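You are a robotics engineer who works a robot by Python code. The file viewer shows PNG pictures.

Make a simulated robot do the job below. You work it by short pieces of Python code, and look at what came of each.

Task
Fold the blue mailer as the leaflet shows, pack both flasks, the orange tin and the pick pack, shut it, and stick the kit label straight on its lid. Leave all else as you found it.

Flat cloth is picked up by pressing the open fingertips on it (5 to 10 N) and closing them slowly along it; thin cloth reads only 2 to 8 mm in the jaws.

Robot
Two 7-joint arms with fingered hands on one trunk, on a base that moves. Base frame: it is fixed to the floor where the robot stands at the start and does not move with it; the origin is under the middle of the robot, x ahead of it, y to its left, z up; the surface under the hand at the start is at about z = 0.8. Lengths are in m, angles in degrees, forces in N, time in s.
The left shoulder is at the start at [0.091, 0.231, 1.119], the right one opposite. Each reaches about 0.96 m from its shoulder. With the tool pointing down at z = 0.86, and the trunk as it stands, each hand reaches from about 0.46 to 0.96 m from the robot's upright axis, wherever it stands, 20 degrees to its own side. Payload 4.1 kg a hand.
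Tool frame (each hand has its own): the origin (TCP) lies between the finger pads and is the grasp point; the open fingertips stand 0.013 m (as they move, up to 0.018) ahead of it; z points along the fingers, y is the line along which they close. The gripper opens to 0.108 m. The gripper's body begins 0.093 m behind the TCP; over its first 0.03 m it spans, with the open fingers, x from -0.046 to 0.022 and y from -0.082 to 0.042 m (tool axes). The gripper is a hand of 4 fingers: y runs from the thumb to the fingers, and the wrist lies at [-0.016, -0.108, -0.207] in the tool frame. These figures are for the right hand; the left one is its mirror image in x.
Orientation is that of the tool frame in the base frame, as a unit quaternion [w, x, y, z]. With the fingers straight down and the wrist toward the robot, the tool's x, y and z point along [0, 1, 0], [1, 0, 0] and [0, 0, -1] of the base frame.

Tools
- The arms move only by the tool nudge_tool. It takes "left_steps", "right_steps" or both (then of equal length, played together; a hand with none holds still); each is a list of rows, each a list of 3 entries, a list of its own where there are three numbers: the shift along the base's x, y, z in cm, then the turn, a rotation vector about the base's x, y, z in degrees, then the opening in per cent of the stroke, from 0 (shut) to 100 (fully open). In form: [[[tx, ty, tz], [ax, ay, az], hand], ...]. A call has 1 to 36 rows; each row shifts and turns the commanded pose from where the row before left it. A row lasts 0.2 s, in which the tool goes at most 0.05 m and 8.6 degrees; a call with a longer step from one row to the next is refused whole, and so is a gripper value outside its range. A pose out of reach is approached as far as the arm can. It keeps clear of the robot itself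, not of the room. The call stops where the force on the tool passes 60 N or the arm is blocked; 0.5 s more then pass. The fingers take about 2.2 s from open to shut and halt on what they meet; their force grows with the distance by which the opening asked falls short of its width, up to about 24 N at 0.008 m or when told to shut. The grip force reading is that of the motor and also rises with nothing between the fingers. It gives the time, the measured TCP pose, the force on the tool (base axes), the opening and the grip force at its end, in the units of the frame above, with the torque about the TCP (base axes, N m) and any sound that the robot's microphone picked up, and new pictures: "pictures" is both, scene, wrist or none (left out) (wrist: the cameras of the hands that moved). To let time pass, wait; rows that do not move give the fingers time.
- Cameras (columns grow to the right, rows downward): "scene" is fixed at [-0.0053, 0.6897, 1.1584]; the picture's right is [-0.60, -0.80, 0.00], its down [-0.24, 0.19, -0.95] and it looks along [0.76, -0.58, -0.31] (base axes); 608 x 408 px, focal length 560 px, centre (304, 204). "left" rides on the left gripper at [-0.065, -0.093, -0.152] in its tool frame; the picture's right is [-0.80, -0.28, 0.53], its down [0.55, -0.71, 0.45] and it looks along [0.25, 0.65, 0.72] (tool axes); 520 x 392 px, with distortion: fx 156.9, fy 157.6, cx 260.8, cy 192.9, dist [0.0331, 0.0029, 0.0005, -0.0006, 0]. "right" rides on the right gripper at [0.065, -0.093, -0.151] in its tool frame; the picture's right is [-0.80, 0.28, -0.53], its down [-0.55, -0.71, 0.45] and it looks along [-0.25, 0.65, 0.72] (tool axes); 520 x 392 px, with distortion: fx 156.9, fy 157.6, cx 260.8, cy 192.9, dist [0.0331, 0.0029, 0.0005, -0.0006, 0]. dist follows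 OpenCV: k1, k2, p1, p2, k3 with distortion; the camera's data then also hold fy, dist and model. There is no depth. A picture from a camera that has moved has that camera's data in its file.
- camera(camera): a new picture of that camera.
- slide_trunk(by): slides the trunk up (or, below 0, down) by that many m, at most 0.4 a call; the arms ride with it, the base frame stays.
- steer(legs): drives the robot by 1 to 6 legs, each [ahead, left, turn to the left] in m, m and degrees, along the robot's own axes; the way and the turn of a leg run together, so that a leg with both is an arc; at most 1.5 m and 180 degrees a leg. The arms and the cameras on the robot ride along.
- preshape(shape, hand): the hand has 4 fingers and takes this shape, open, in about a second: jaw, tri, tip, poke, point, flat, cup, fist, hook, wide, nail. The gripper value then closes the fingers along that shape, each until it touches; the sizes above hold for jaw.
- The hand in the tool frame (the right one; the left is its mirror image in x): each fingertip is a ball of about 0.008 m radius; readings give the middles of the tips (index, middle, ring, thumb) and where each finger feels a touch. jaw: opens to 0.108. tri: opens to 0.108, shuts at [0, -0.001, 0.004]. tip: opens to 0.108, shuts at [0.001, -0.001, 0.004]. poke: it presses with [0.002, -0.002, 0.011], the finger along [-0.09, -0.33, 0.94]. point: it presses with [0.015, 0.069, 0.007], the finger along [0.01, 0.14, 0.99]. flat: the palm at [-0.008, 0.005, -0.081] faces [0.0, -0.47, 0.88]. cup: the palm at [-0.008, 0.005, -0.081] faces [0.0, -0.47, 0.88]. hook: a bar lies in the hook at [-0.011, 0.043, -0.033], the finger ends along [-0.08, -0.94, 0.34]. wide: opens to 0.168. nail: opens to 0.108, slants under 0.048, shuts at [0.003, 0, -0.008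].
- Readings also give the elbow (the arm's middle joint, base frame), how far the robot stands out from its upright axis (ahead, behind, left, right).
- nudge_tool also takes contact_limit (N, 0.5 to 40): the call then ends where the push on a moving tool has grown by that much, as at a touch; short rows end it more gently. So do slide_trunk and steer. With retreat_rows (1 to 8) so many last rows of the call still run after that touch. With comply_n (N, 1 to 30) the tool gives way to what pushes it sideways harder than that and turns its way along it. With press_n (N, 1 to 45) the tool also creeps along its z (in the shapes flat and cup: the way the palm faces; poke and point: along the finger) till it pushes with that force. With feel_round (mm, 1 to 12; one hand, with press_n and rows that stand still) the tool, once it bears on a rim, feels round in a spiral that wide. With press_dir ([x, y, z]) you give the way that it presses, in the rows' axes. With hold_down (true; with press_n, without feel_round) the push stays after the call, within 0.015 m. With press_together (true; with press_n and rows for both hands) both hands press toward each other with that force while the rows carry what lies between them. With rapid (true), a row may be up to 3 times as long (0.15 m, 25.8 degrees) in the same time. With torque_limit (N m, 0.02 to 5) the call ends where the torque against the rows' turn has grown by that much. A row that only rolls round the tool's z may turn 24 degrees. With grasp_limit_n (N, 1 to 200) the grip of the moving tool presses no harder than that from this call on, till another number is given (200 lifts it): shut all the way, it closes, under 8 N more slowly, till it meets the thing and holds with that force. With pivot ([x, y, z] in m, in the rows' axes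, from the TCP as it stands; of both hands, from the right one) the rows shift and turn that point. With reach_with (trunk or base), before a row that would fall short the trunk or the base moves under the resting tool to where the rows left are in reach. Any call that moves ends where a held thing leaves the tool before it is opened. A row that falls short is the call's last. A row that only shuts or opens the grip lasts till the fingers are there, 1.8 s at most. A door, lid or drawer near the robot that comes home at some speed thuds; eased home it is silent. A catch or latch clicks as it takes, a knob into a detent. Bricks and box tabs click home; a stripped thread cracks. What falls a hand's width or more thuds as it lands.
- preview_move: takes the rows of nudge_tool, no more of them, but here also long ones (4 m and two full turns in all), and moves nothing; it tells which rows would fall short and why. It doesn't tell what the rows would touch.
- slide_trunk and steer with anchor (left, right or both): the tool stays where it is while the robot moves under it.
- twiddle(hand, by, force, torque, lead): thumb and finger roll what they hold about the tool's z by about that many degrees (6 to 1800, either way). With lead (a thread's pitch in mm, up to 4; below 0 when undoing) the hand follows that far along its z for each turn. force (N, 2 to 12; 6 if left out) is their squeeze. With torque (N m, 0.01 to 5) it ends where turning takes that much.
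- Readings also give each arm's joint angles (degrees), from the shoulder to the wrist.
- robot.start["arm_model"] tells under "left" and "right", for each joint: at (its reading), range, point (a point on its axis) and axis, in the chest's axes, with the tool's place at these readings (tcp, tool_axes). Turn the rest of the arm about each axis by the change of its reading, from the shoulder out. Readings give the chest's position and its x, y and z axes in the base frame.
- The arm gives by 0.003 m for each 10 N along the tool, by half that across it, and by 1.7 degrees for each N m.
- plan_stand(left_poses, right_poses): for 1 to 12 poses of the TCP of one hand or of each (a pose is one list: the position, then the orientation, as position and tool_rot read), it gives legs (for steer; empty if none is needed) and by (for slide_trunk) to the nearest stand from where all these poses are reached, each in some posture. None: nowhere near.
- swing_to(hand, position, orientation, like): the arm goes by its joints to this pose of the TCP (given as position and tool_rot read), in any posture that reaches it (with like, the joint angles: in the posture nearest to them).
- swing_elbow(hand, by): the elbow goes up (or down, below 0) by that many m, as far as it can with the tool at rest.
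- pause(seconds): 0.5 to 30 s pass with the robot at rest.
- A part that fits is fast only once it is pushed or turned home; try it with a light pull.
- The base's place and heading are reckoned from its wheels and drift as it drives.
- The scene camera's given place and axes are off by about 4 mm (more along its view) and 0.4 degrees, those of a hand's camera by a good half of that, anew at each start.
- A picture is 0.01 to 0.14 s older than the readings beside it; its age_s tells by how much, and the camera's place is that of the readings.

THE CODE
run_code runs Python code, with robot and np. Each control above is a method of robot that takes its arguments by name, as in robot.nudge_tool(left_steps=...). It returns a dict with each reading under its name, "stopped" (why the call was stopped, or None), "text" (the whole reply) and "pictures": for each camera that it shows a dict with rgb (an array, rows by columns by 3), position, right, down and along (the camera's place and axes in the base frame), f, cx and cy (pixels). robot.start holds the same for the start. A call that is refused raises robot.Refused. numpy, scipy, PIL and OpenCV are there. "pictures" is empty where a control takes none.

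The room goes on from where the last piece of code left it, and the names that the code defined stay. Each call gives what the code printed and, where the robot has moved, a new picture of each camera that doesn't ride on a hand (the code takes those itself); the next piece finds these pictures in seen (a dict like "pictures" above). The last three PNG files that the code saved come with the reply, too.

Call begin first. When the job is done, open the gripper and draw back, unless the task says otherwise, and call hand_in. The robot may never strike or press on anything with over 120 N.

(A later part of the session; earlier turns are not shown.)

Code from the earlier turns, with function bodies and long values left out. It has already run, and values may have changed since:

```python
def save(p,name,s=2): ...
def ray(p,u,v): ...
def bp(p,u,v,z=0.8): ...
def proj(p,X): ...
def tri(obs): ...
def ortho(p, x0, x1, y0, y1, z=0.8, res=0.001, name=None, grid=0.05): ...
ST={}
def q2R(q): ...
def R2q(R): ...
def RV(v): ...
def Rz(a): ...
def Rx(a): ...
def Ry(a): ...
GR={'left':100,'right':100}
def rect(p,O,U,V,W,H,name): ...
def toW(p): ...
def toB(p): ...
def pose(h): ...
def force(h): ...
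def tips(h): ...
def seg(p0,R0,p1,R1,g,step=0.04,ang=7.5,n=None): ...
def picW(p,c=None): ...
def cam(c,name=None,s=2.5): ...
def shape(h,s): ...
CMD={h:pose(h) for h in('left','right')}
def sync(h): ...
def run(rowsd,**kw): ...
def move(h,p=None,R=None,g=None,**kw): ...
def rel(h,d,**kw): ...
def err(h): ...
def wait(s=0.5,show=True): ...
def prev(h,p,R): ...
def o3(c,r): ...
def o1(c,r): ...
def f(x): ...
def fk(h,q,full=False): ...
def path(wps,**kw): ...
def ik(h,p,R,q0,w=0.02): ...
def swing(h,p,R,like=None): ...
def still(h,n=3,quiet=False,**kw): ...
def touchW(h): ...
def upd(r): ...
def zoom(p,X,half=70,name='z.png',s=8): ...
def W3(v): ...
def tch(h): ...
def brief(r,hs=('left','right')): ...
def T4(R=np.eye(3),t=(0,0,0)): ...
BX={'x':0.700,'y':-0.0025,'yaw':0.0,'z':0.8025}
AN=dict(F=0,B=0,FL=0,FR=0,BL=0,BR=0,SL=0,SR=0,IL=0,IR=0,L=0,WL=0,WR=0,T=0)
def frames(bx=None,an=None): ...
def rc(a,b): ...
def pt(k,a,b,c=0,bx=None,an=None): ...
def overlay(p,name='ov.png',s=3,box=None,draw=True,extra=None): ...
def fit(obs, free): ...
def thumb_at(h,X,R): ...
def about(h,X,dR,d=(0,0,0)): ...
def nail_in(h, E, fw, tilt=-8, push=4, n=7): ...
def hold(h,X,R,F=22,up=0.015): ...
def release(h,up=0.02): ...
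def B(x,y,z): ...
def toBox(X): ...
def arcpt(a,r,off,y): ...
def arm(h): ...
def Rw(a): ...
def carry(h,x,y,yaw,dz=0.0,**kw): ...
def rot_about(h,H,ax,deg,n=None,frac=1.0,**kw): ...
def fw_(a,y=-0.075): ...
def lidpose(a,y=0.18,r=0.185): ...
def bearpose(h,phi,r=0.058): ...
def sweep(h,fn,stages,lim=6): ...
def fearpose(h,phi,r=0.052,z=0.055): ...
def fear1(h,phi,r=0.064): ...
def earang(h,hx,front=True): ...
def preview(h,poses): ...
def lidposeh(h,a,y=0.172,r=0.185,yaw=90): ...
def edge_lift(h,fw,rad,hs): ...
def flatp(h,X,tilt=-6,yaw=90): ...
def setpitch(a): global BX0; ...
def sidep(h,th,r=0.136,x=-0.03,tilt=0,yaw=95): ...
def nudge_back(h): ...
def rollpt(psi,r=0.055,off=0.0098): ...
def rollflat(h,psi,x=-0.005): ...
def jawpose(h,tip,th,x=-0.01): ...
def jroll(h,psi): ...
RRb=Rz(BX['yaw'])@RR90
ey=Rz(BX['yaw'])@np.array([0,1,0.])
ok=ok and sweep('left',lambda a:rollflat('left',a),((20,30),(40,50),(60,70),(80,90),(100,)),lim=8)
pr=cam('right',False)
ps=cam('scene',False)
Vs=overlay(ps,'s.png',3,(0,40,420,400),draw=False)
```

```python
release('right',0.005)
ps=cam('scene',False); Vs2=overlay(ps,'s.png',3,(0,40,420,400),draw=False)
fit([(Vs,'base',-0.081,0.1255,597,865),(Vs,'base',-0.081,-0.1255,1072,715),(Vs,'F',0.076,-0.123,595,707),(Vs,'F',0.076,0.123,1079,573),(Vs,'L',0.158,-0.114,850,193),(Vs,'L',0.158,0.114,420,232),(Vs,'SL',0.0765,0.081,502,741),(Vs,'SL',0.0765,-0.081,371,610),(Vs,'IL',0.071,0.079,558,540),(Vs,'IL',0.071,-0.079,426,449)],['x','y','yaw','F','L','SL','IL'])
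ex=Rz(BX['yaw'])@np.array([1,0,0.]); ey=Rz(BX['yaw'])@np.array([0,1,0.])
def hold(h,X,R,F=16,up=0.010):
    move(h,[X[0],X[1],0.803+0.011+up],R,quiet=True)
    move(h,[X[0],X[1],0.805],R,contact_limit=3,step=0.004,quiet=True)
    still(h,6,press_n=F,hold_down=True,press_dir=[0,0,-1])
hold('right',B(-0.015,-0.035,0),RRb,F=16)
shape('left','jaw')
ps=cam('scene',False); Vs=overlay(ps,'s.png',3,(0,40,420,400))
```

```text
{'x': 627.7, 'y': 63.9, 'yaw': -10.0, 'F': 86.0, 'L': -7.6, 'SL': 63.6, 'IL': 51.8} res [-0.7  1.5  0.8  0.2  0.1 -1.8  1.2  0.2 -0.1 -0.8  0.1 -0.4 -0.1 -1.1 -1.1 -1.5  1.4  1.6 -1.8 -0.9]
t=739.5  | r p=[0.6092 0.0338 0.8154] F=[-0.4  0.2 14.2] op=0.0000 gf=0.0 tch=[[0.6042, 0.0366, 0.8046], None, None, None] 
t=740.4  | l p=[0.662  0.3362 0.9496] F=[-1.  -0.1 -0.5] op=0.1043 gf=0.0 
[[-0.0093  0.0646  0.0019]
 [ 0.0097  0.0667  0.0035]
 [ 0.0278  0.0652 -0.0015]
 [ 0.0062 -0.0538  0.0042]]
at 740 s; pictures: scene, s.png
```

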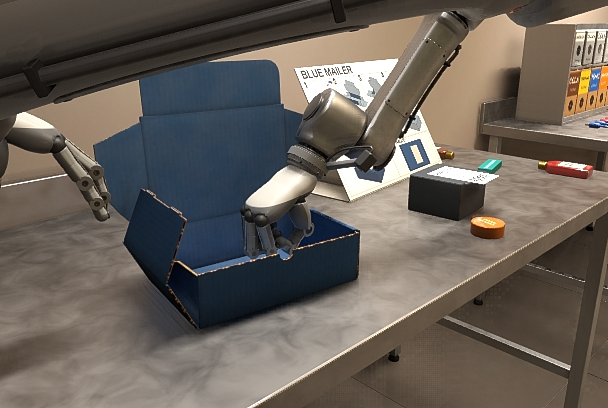

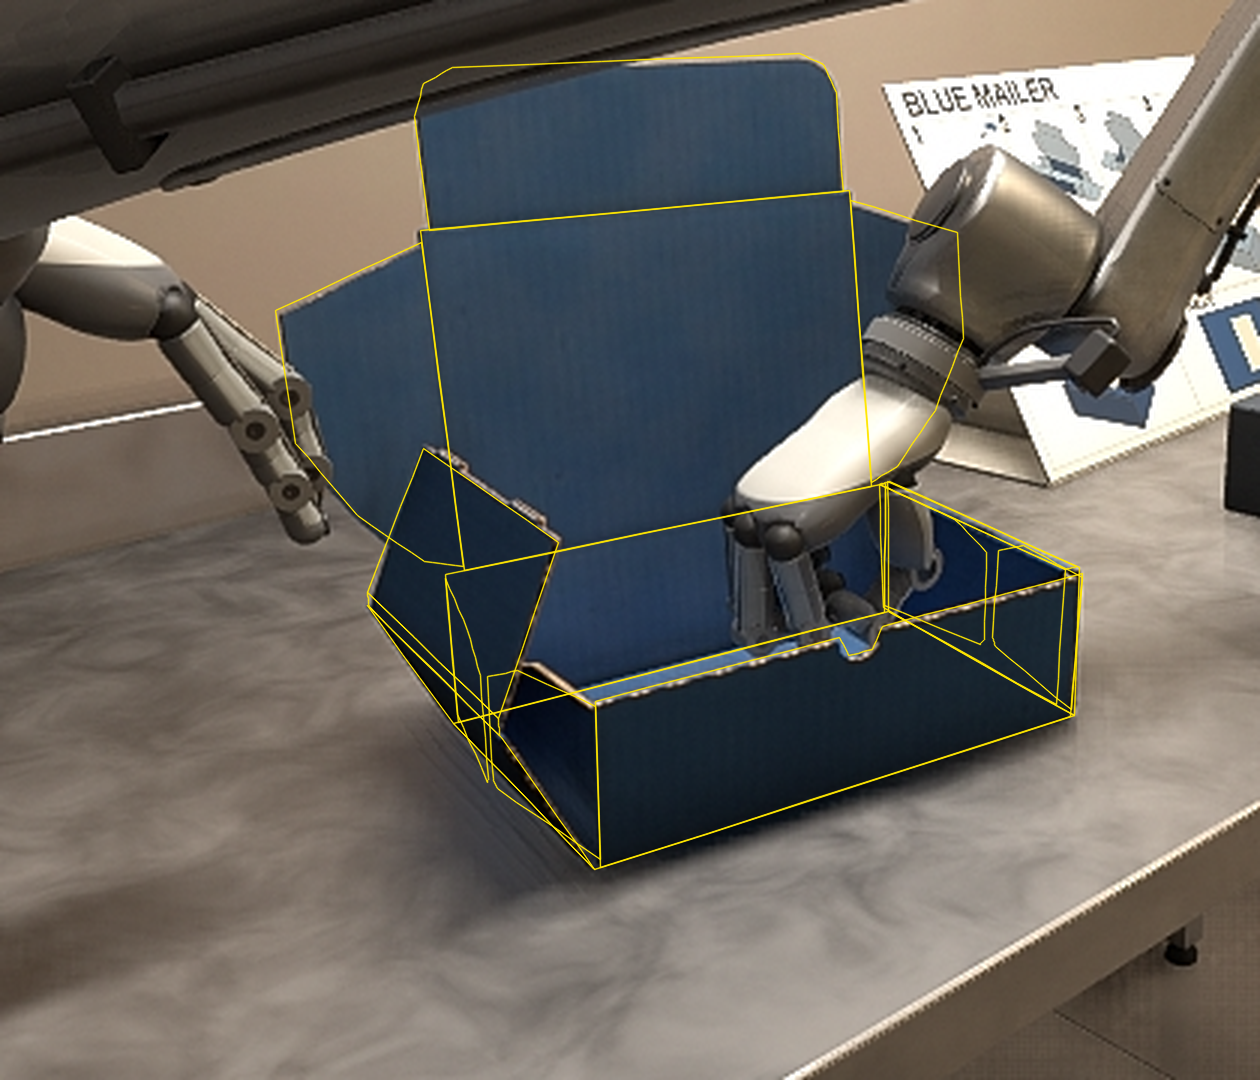

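```python
p,R,g=jawpose('left',(-0.022,0.134),(-0.096,0.083))
print(g); preview('left',[(p+ey*0.03+[0,0,0.02],R),(p,R)]+[jroll('left',a)[:2] for a in (60,90,120,150,180)])
move('left',p+ey*0.03+[0,0,0.02],R,g); still('left',2,quiet=True)
move('left',p,R,g,contact_limit=4)
print(ST['left_joint angles'])
ok=sweep('left',lambda a:jroll('left',a),((55,60),(68,75),(83,90),(98,105)),lim=9)
ps=cam('scene',False); AN['SL']=90;AN['IL']=105; Vs=overlay(ps,'s.png',3,(0,40,420,400),draw=False)
pr=cam('right',False); Vr=overlay(pr,'r.png',5,(160,40,400,240),draw=False)
```

```text
70.71493646922713
every row is in reach
left fingertips at the last pose, as now bent (base frame): [[0.612, 0.365, 0.828], [0.631, 0.364, 0.826], [0.649, 0.363, 0.832], [0.633, 0.483, 0.826]]
t=741.9  | l p=[0.6538 0.2778 0.9315] F=[ 0.2 -0.5 -0.4] op=0.0757 gf=0.0 
t=744.7  | l p=[0.6497 0.2464 0.9124] F=[-0.2 -0.1  0.6] op=0.0757 gf=0.1 
[45.4, 43.8, -25.0, 60.5, 125.4, -92.5, -85.1]
t=745.8  | l p=[0.6374 0.1833 0.8981] F=[0.2 0.4 0.6] op=0.0763 gf=0.0 tch=[None, [0.6402, 0.1366, 0.9145], None, None] 
t=747.5  | l p=[0.6361 0.1722 0.8888] F=[0.3 0.6 0.8] op=0.0718 gf=0.1 tch=[None, [0.6377, 0.127, 0.9005], None, None] 
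t=748.4  | l p=[0.636  0.1684 0.8792] F=[0.8 1.4 1.2] op=0.0634 gf=0.1 tch=[None, [0.6379, 0.1274, 0.8857], None, None] 
t=749.2  | l p=[0.6346 0.164  0.8695] F=[-0.9  0.   1.6] op=0.0636 gf=0.1 tch=[None, [0.6331, 0.1221, 0.8722], None, None]
at 749 s; pictures: scene, s.png, r.png
```

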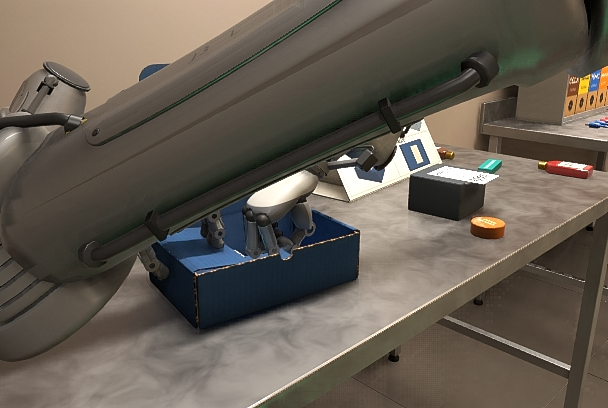

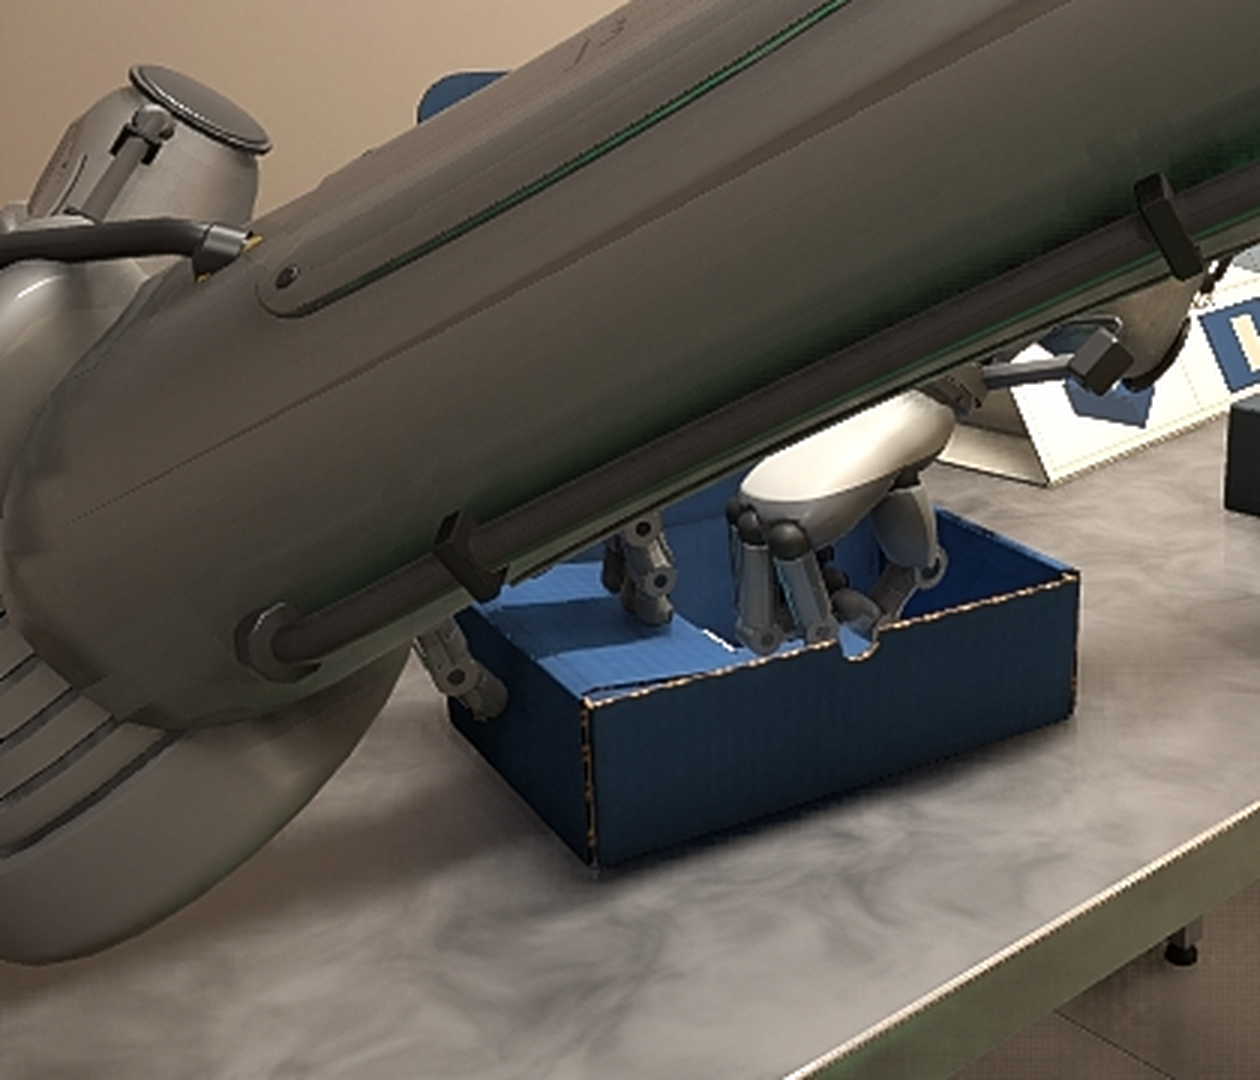

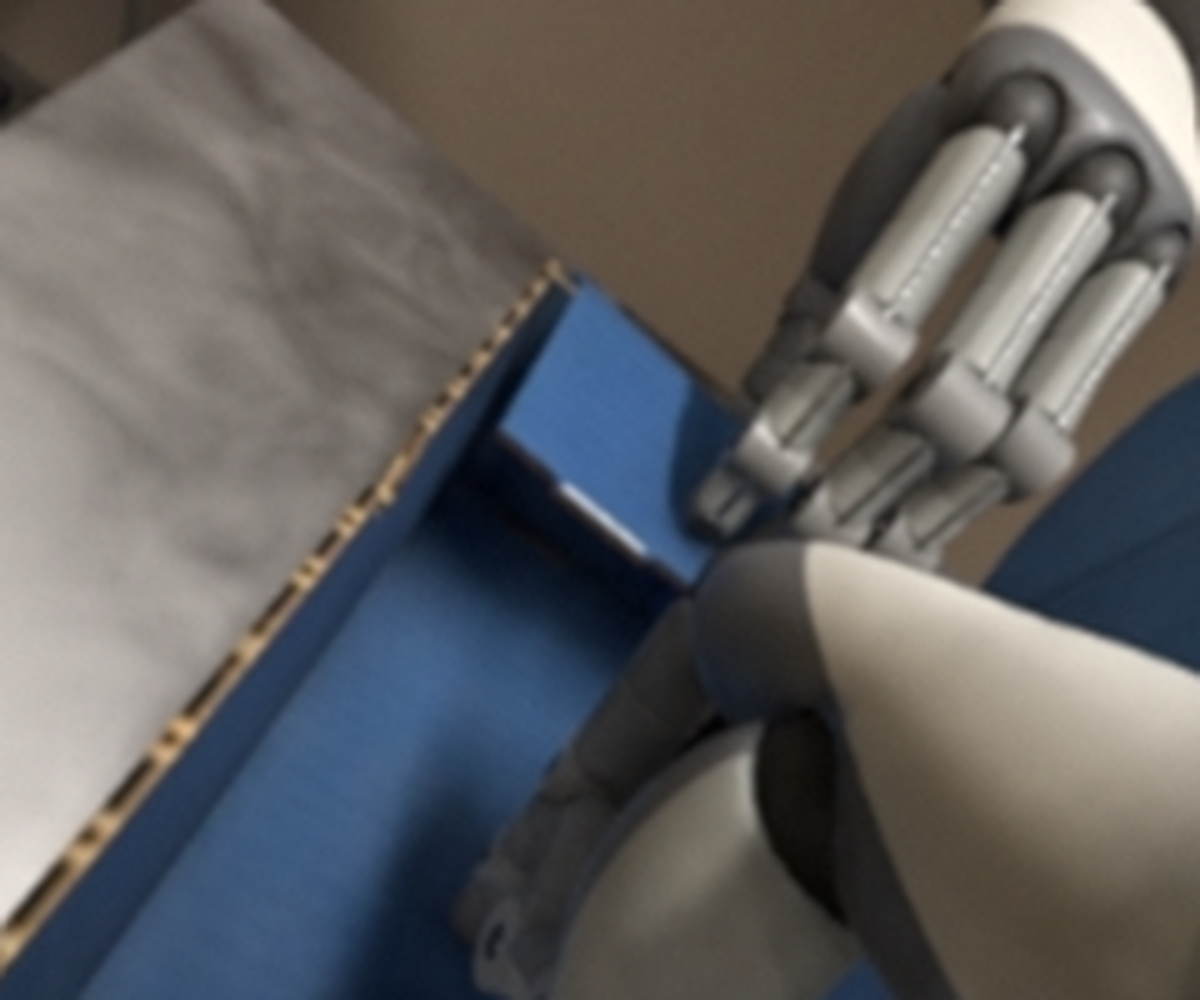

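```python
print(toW(ST['left_elbow']))
ok=sweep('left',lambda a:jroll('left',a),((112,120),(128,135),(142,150),(156,160)),lim=9)
print(toW(ST['left_elbow']))
print([toBox(t).round(4) for t in tips('left')])
pr=cam('right',False); Vr=overlay(pr,'r.png',5,(160,40,400,240),draw=False)
```

```text
[0.3505 0.4459 1.0502]
t=750.1  | l p=[0.6343 0.1671 0.8571] F=[ 0.3 -0.4  2.3] op=0.0581 gf=0.1 tch=[[0.6197, 0.1359, 0.8579], [0.6358, 0.1281, 0.8544], None, None] 
t=751.0  | l p=[0.6353 0.1691 0.8482] F=[ 0.1 -1.6  2.1] op=0.0484 gf=3.3 tch=[[0.6212, 0.1424, 0.8461], [0.6394, 0.1381, 0.8456], [0.6588, 0.1403, 0.8498], [0.6411, 0.1896, 0.8399]] 
t=752.0  | l p=[0.6342 0.1746 0.839 ] F=[ 0.7 -1.9  1.7] op=0.0398 gf=4.7 tch=[[0.6212, 0.1523, 0.8369], [0.64, 0.1491, 0.8351], None, [0.6377, 0.1898, 0.8324]] 
t=753.0  | l p=[0.6352 0.1789 0.8366] F=[0.4 1.8 1.9] op=0.0294 gf=7.9 tch=[[0.624, 0.1644, 0.8317], [0.6421, 0.1616, 0.8326], None, [0.6365, 0.1887, 0.8324]] 
[0.3599 0.4432 1.0651]
[array([-0.0214,  0.0934,  0.0342]), array([-0.0027,  0.092 ,  0.0349]), array([0.0148, 0.0911, 0.0391]), array([-0.0123,  0.1319,  0.033 ])]
at 753 s; pictures: scene, r.png
```

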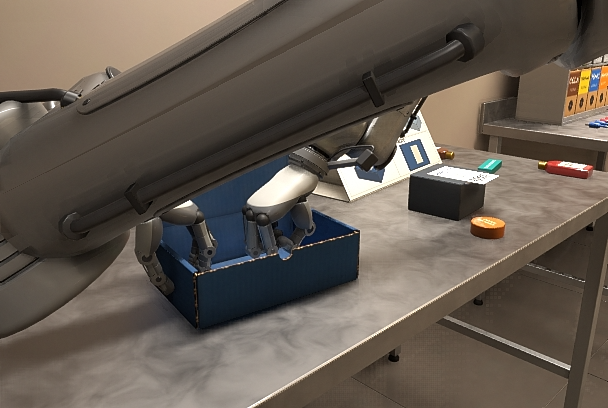

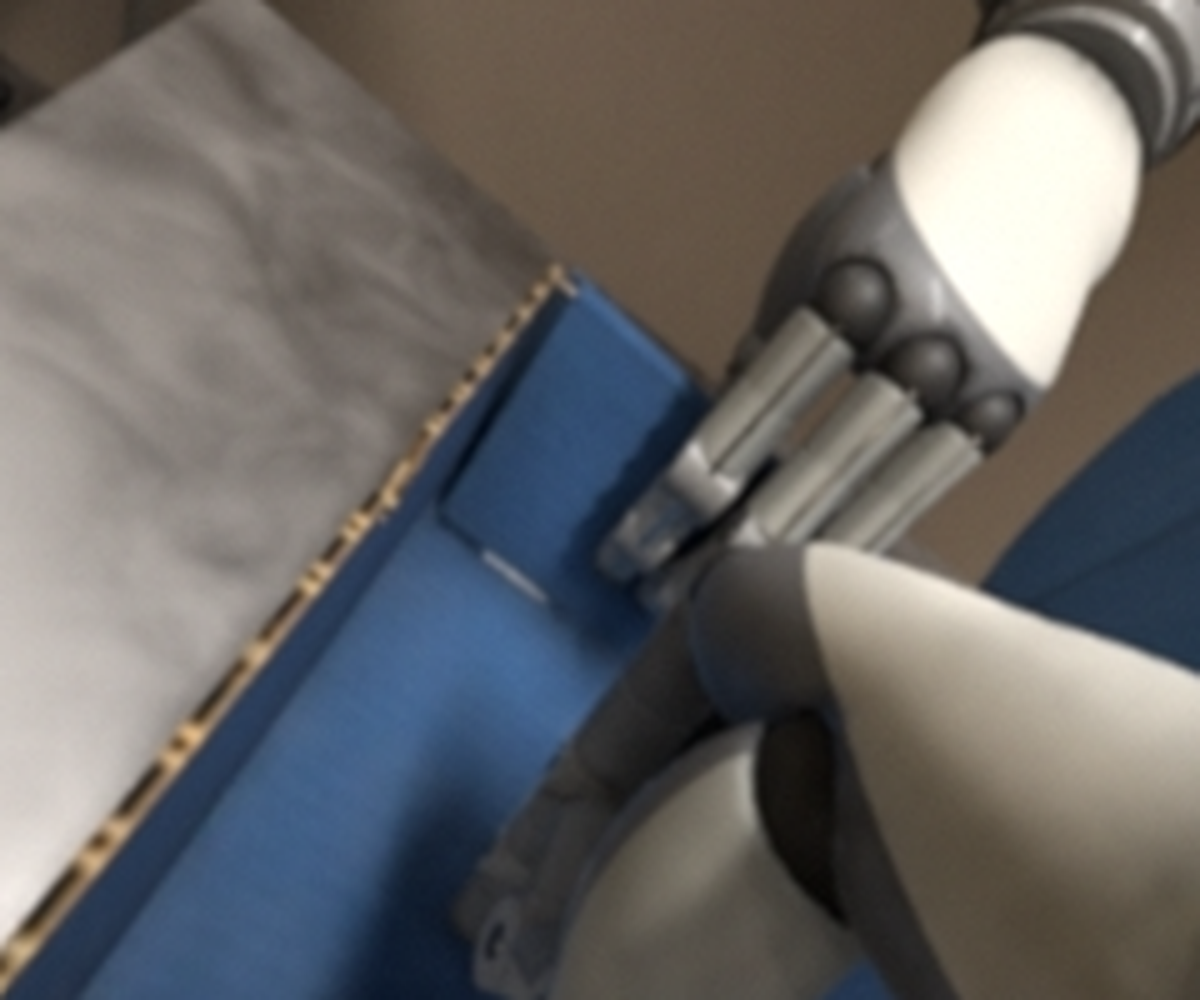

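```python
print(toBox(pose('left')[0]),GR['left'])
Rj=jroll('left',180)[1]
for y,z,g in ((0.1150,0.0365,17),(0.1175,0.0375,12),(0.1200,0.0385,7),(0.1215,0.0395,3)):
    r=move('left',B(-0.01,y,z),Rj,g); r=still('left',2)
    print([toBox(t).round(4) for t in tips('left')][::3])
pr=cam('right',False); Vr=overlay(pr,'r.png',5,(160,40,400,240),draw=False)
```

```text
[-0.0125  0.1145  0.0366] 29.062748965616947
t=754.6  | l p=[0.6362 0.1791 0.8368] F=[ 0.8  0.3 -2.4] op=0.0199 gf=9.8 tch=[[0.6261, 0.1673, 0.8301], [0.6421, 0.1649, 0.8311], [0.661, 0.1621, 0.8357], [0.6383, 0.1884, 0.8335]] 
t=755.5  | l p=[0.6362 0.1799 0.8386] F=[ 0.4 -0.6 -0.5] op=0.0196 gf=10.2 tch=[[0.6248, 0.1684, 0.833], [0.6433, 0.1652, 0.8327], [0.6612, 0.1638, 0.8373], [0.6385, 0.1894, 0.8361]] 
[array([-0.0209,  0.0982,  0.0344]), array([-0.0124,  0.1322,  0.0357])]
t=756.2  | l p=[0.6368 0.1803 0.8387] F=[-1.7 -2.7 -0.3] op=0.0185 gf=19.3 tch=[[0.6256, 0.1688, 0.8324], [0.643, 0.1662, 0.8328], [0.6619, 0.1642, 0.8372], [0.6384, 0.1904, 0.8366]] 
t=757.1  | l p=[0.6368 0.1803 0.8388] F=[-1.7 -2.2  0.3] op=0.0185 gf=16.7 tch=[[0.6264, 0.1687, 0.833], [0.6451, 0.1654, 0.8326], [0.6608, 0.1636, 0.8379], [0.6383, 0.1901, 0.8348]] 
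[array([-0.0204,  0.0987,  0.0346]), array([-0.0114,  0.1325,  0.0353])]
t=757.9  | l p=[0.6376 0.181  0.8394] F=[-1.1 -4.6 -1.3] op=0.0169 gf=23.9 tch=[[0.6268, 0.1695, 0.8341], [0.6454, 0.167, 0.8334], [0.6624, 0.1647, 0.8383], [0.6393, 0.1901, 0.8374]] 
t=758.8  | l p=[0.638  0.1826 0.8385] F=[-1.3 -4.3 -1.8] op=0.0160 gf=24.0 tch=[[0.6273, 0.1715, 0.8332], [0.6461, 0.1691, 0.8341], [0.6631, 0.1667, 0.8374], [0.6389, 0.1907, 0.8365]] 
[array([-0.0187,  0.1019,  0.0348]), array([-0.0104,  0.1312,  0.0363])]
t=759.6  | l p=[0.6379 0.1848 0.84  ] F=[-1.1 -4.9 -0.9] op=0.0151 gf=24.0 tch=[[0.6286, 0.1742, 0.8348], [0.6458, 0.1711, 0.8353], [0.6625, 0.1694, 0.8392], [0.6394, 0.1922, 0.8383]] 
t=760.5  | l p=[0.6378 0.1853 0.8397] F=[-1.2 -4.7 -2.1] op=0.0152 gf=24.2 tch=[[0.6271, 0.1771, 0.8345], [0.646, 0.172, 0.8347], [0.6632, 0.1706, 0.8388], [0.6382, 0.1921, 0.8381]] 
[array([-0.0196,  0.1047,  0.0357]), array([-0.0111,  0.1339,  0.0375])]
at 761 s; pictures: scene, r.png
```

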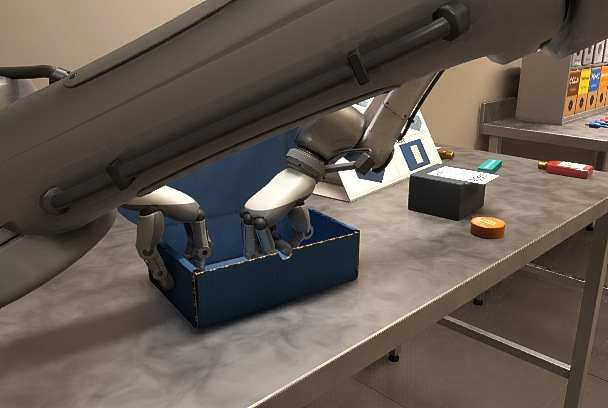

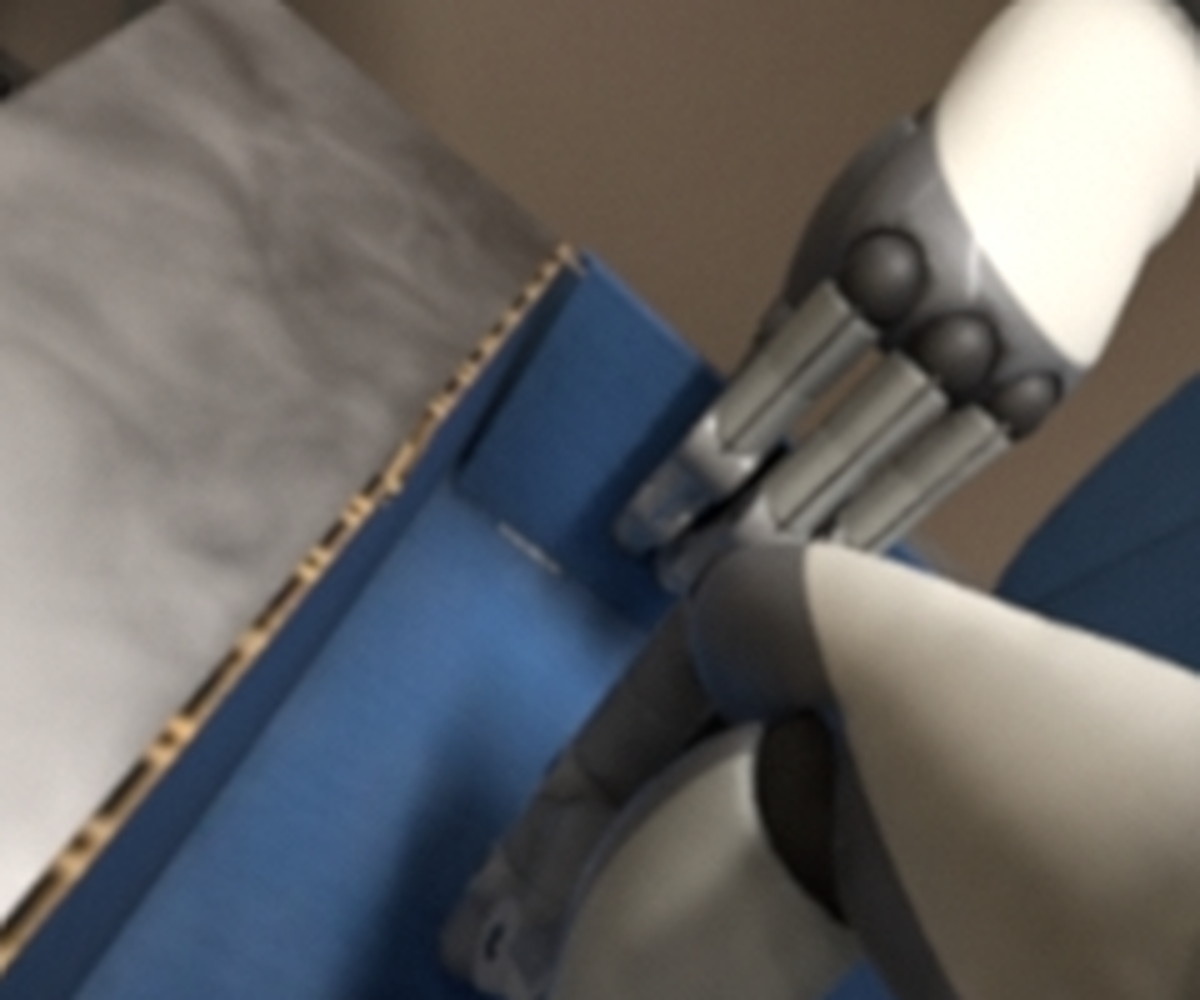

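```python
for k in range(4):
    rel('left',[0,0,0.0018],g=0) if False else move('left',CMD['left'][0]+[0,0,0.0018],None,0,quiet=True)
    r=still('left',4)
    print([toBox(t).round(4) for t in tips('left')][::3])
    if ST['left_opening']<0.009: break
pr=cam('right',False); Vr=overlay(pr,'r.png',5,(160,40,400,240),draw=False)
```

```text
t=763.1  | l p=[0.6368 0.1846 0.8411] F=[-0.2 -3.7 -2.7] op=0.0119 gf=24.1 tch=[[0.6262, 0.1779, 0.8365], [0.6444, 0.1743, 0.837], [0.662, 0.1719, 0.8421], [0.6361, 0.191, 0.8391]] 
[array([-0.0212,  0.1072,  0.0376]), array([-0.0131,  0.1316,  0.039 ])]
t=765.2  | l p=[0.6381 0.1852 0.8444] F=[ 0.   0.2 -2.3] op=0.0081 gf=23.7 tch=[[0.6269, 0.1809, 0.841], [0.6454, 0.1782, 0.8403], [0.6644, 0.1747, 0.8461], [0.6377, 0.1896, 0.842]] 
[array([-0.0205,  0.1099,  0.0407]), array([-0.012 ,  0.1299,  0.0429])]
at 765 s; pictures: scene, r.png
```

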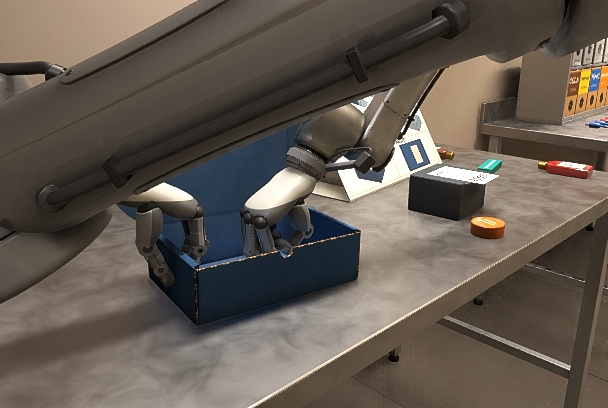

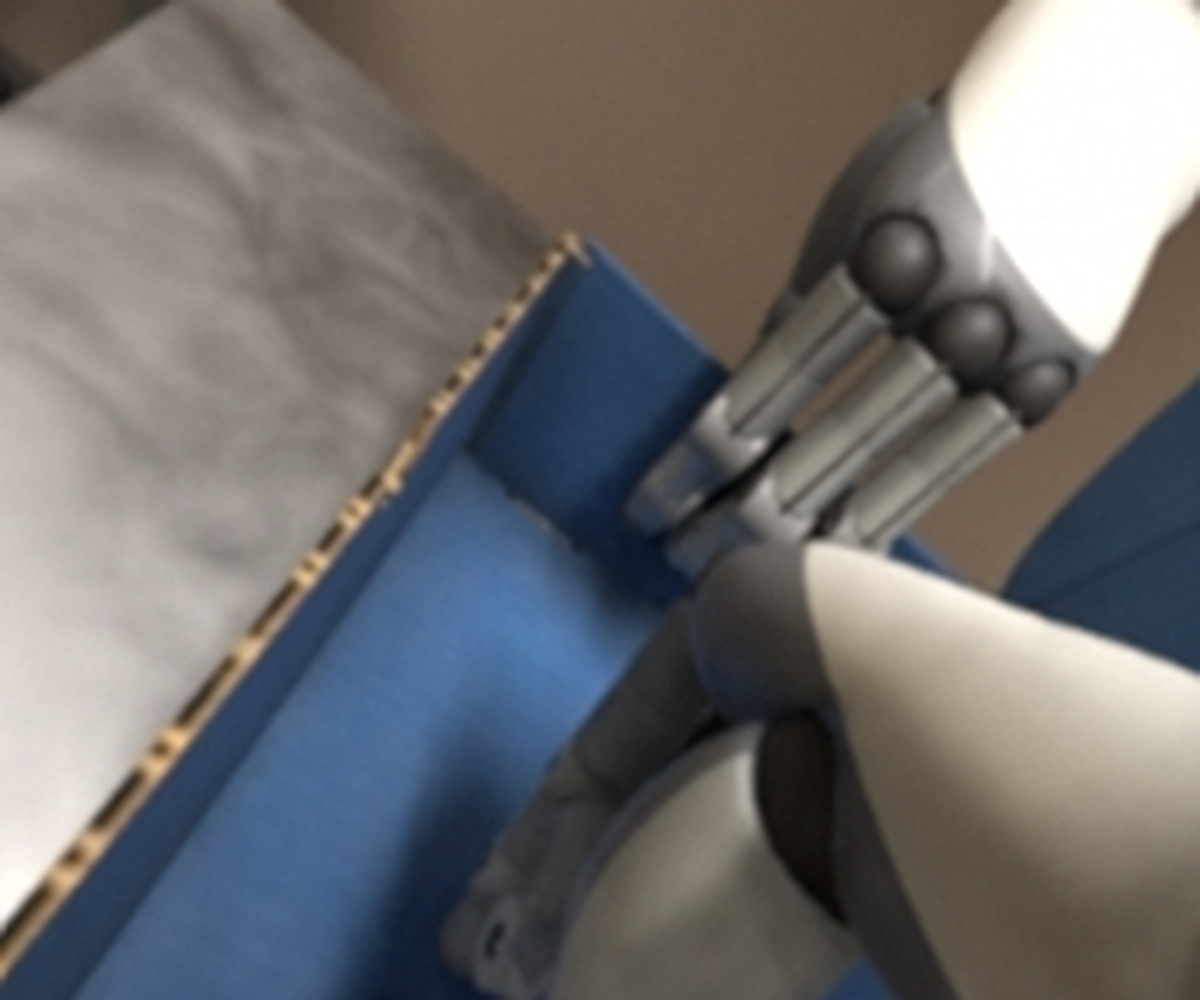

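```python
for k in range(8):
    rel('left',[0,0,-0.0015],quiet=True); r=still('left',2)
    if np.array(r['left_mean force'])[2]>3: break
for g in (4,8):
    move('left',None,None,g); still('left',2)
pr=cam('right',False); Vr=overlay(pr,'r.png',5,(160,40,400,240),draw=False)
```

```text
t=766.8  | l p=[0.6377 0.1856 0.8423] F=[-0.   1.4 -1.6] op=0.0077 gf=24.2 tch=[[0.627, 0.1814, 0.8382], [0.6457, 0.1782, 0.8386], [0.6637, 0.1747, 0.8438], [0.6371, 0.1896, 0.8407]] 
t=768.4  | l p=[0.6394 0.1851 0.8401] F=[ 1.3  2.1 -1.7] op=0.0077 gf=24.3 tch=[[0.629, 0.1823, 0.8363], [0.6472, 0.1777, 0.8363], [0.6652, 0.1753, 0.8408], [0.6392, 0.1889, 0.8378]] 
t=770.0  | l p=[0.6378 0.1849 0.8391] F=[ 1.5  2.8 -1.9] op=0.0079 gf=23.7 tch=[[0.6273, 0.182, 0.8339], [0.6462, 0.1786, 0.8348], [0.6637, 0.1749, 0.8404], [0.6369, 0.1889, 0.8375]] 
t=771.6  | l p=[0.6377 0.1844 0.8385] F=[-0.4  4.2 -0.1] op=0.0079 gf=24.1 tch=[[0.6288, 0.1814, 0.8348], [0.6457, 0.1773, 0.836], [0.6629, 0.1746, 0.8396], [0.6381, 0.1886, 0.8361]] 
t=773.2  | l p=[0.6376 0.1843 0.8385] F=[1.  3.4 0.2] op=0.0075 gf=23.8 tch=[[0.6283, 0.1808, 0.8341], [0.6453, 0.1775, 0.8349], [0.6631, 0.1741, 0.8411], [0.6374, 0.1892, 0.8375]] 
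t=774.8  | l p=[0.6375 0.1846 0.8381] F=[1.8 1.3 3.2] op=0.0076 gf=23.4 tch=[[0.6287, 0.1805, 0.8346], [0.6455, 0.1781, 0.8333], [0.6625, 0.1753, 0.8398], [0.6369, 0.1891, 0.8362]] 
t=775.5  | l p=[0.6375 0.1846 0.8381] F=[1.  1.2 3.8] op=0.0087 gf=12.7 tch=[[0.628, 0.1805, 0.8342], [0.6468, 0.1776, 0.8338], [0.6636, 0.1752, 0.8393], [0.6365, 0.1878, 0.8359]] 
t=776.5  | l p=[0.6376 0.1848 0.8382] F=[1.5 1.1 3.5] op=0.0084 gf=12.5 tch=[[0.6283, 0.1817, 0.8333], [0.6455, 0.1789, 0.8346], [0.6635, 0.1747, 0.8395], [0.638, 0.1884, 0.8365]] 
t=777.9  | l p=[0.6372 0.1847 0.8349] F=[0.6 0.3 2.4] op=0.0090 gf=0.1 tch=[[0.6281, 0.1823, 0.8311], None, [0.6625, 0.1751, 0.8349], [0.6379, 0.19, 0.8316]] ['heard: click, click']
t=778.8  | l p=[0.6372 0.1848 0.8347] F=[-0.6 -0.9  2.2] op=0.0083 gf=0.0 tch=[[0.6277, 0.1813, 0.8304], None, [0.6621, 0.1754, 0.8357], [0.6368, 0.1897, 0.8321]]
at 779 s; pictures: scene, r.png
```

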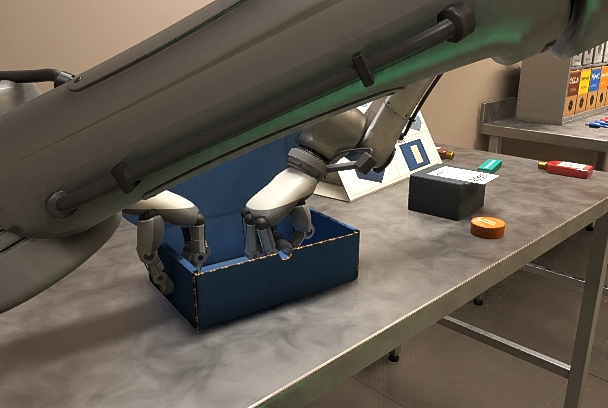

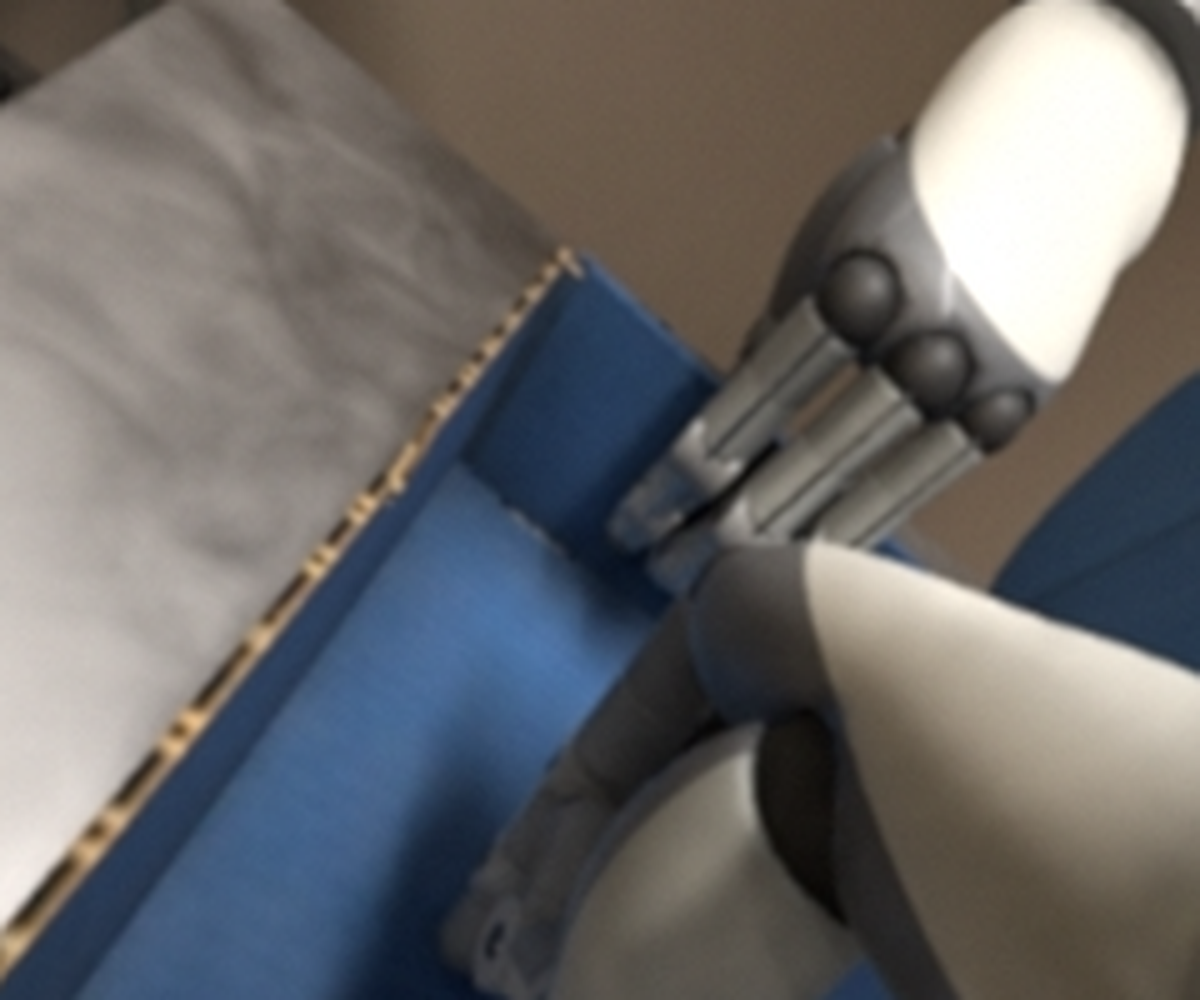

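```python
move('left',None,None,20); still('left',2)
move('left',None,None,35,quiet=True); still('left',2,quiet=True)
rel('left',[0,0,0.075],contact_limit=5)
release('right',0.02)
rel('right',[0,0,0.08],quiet=True)
path({'left':[(B(-0.06,0.20,0.20),None)],'right':[(B(-0.07,-0.12,0.20),None)]})
AN.update(SL=90,IL=180,FL=90,BL=90,FR=90,BR=90)
ps=cam('scene',False); Vs=overlay(ps,'s.png',3,(0,40,420,400),draw=False)
pr=cam('right',False); Vr=overlay(pr,'r.png',2.5)
pl=cam('left',False); Vl=overlay(pl,'l.png',2.5)
```

```text
t=779.9  | l p=[0.6372 0.186  0.8332] F=[-0.5 -0.3  0.8] op=0.0210 gf=0.0 
t=780.6  | l p=[0.6372 0.1859 0.8333] F=[ 0.2  0.  -0.1] op=0.0206 gf=0.0 
t=785.5  | l p=[0.637  0.1832 0.9102] F=[ 0.5  0.  -1. ] op=0.0364 gf=0.1 
t=788.9  | l p=[0.6006 0.2678 1.0053] F=[ 0.1 -0.  -0.7] op=0.0364 gf=0.0 | r p=[ 0.5362 -0.0437  0.9997] F=[-0.3 -0.4  0.9] op=0.0000 gf=0.1
at 789 s; pictures: scene, s.png, r.png, l.png
```

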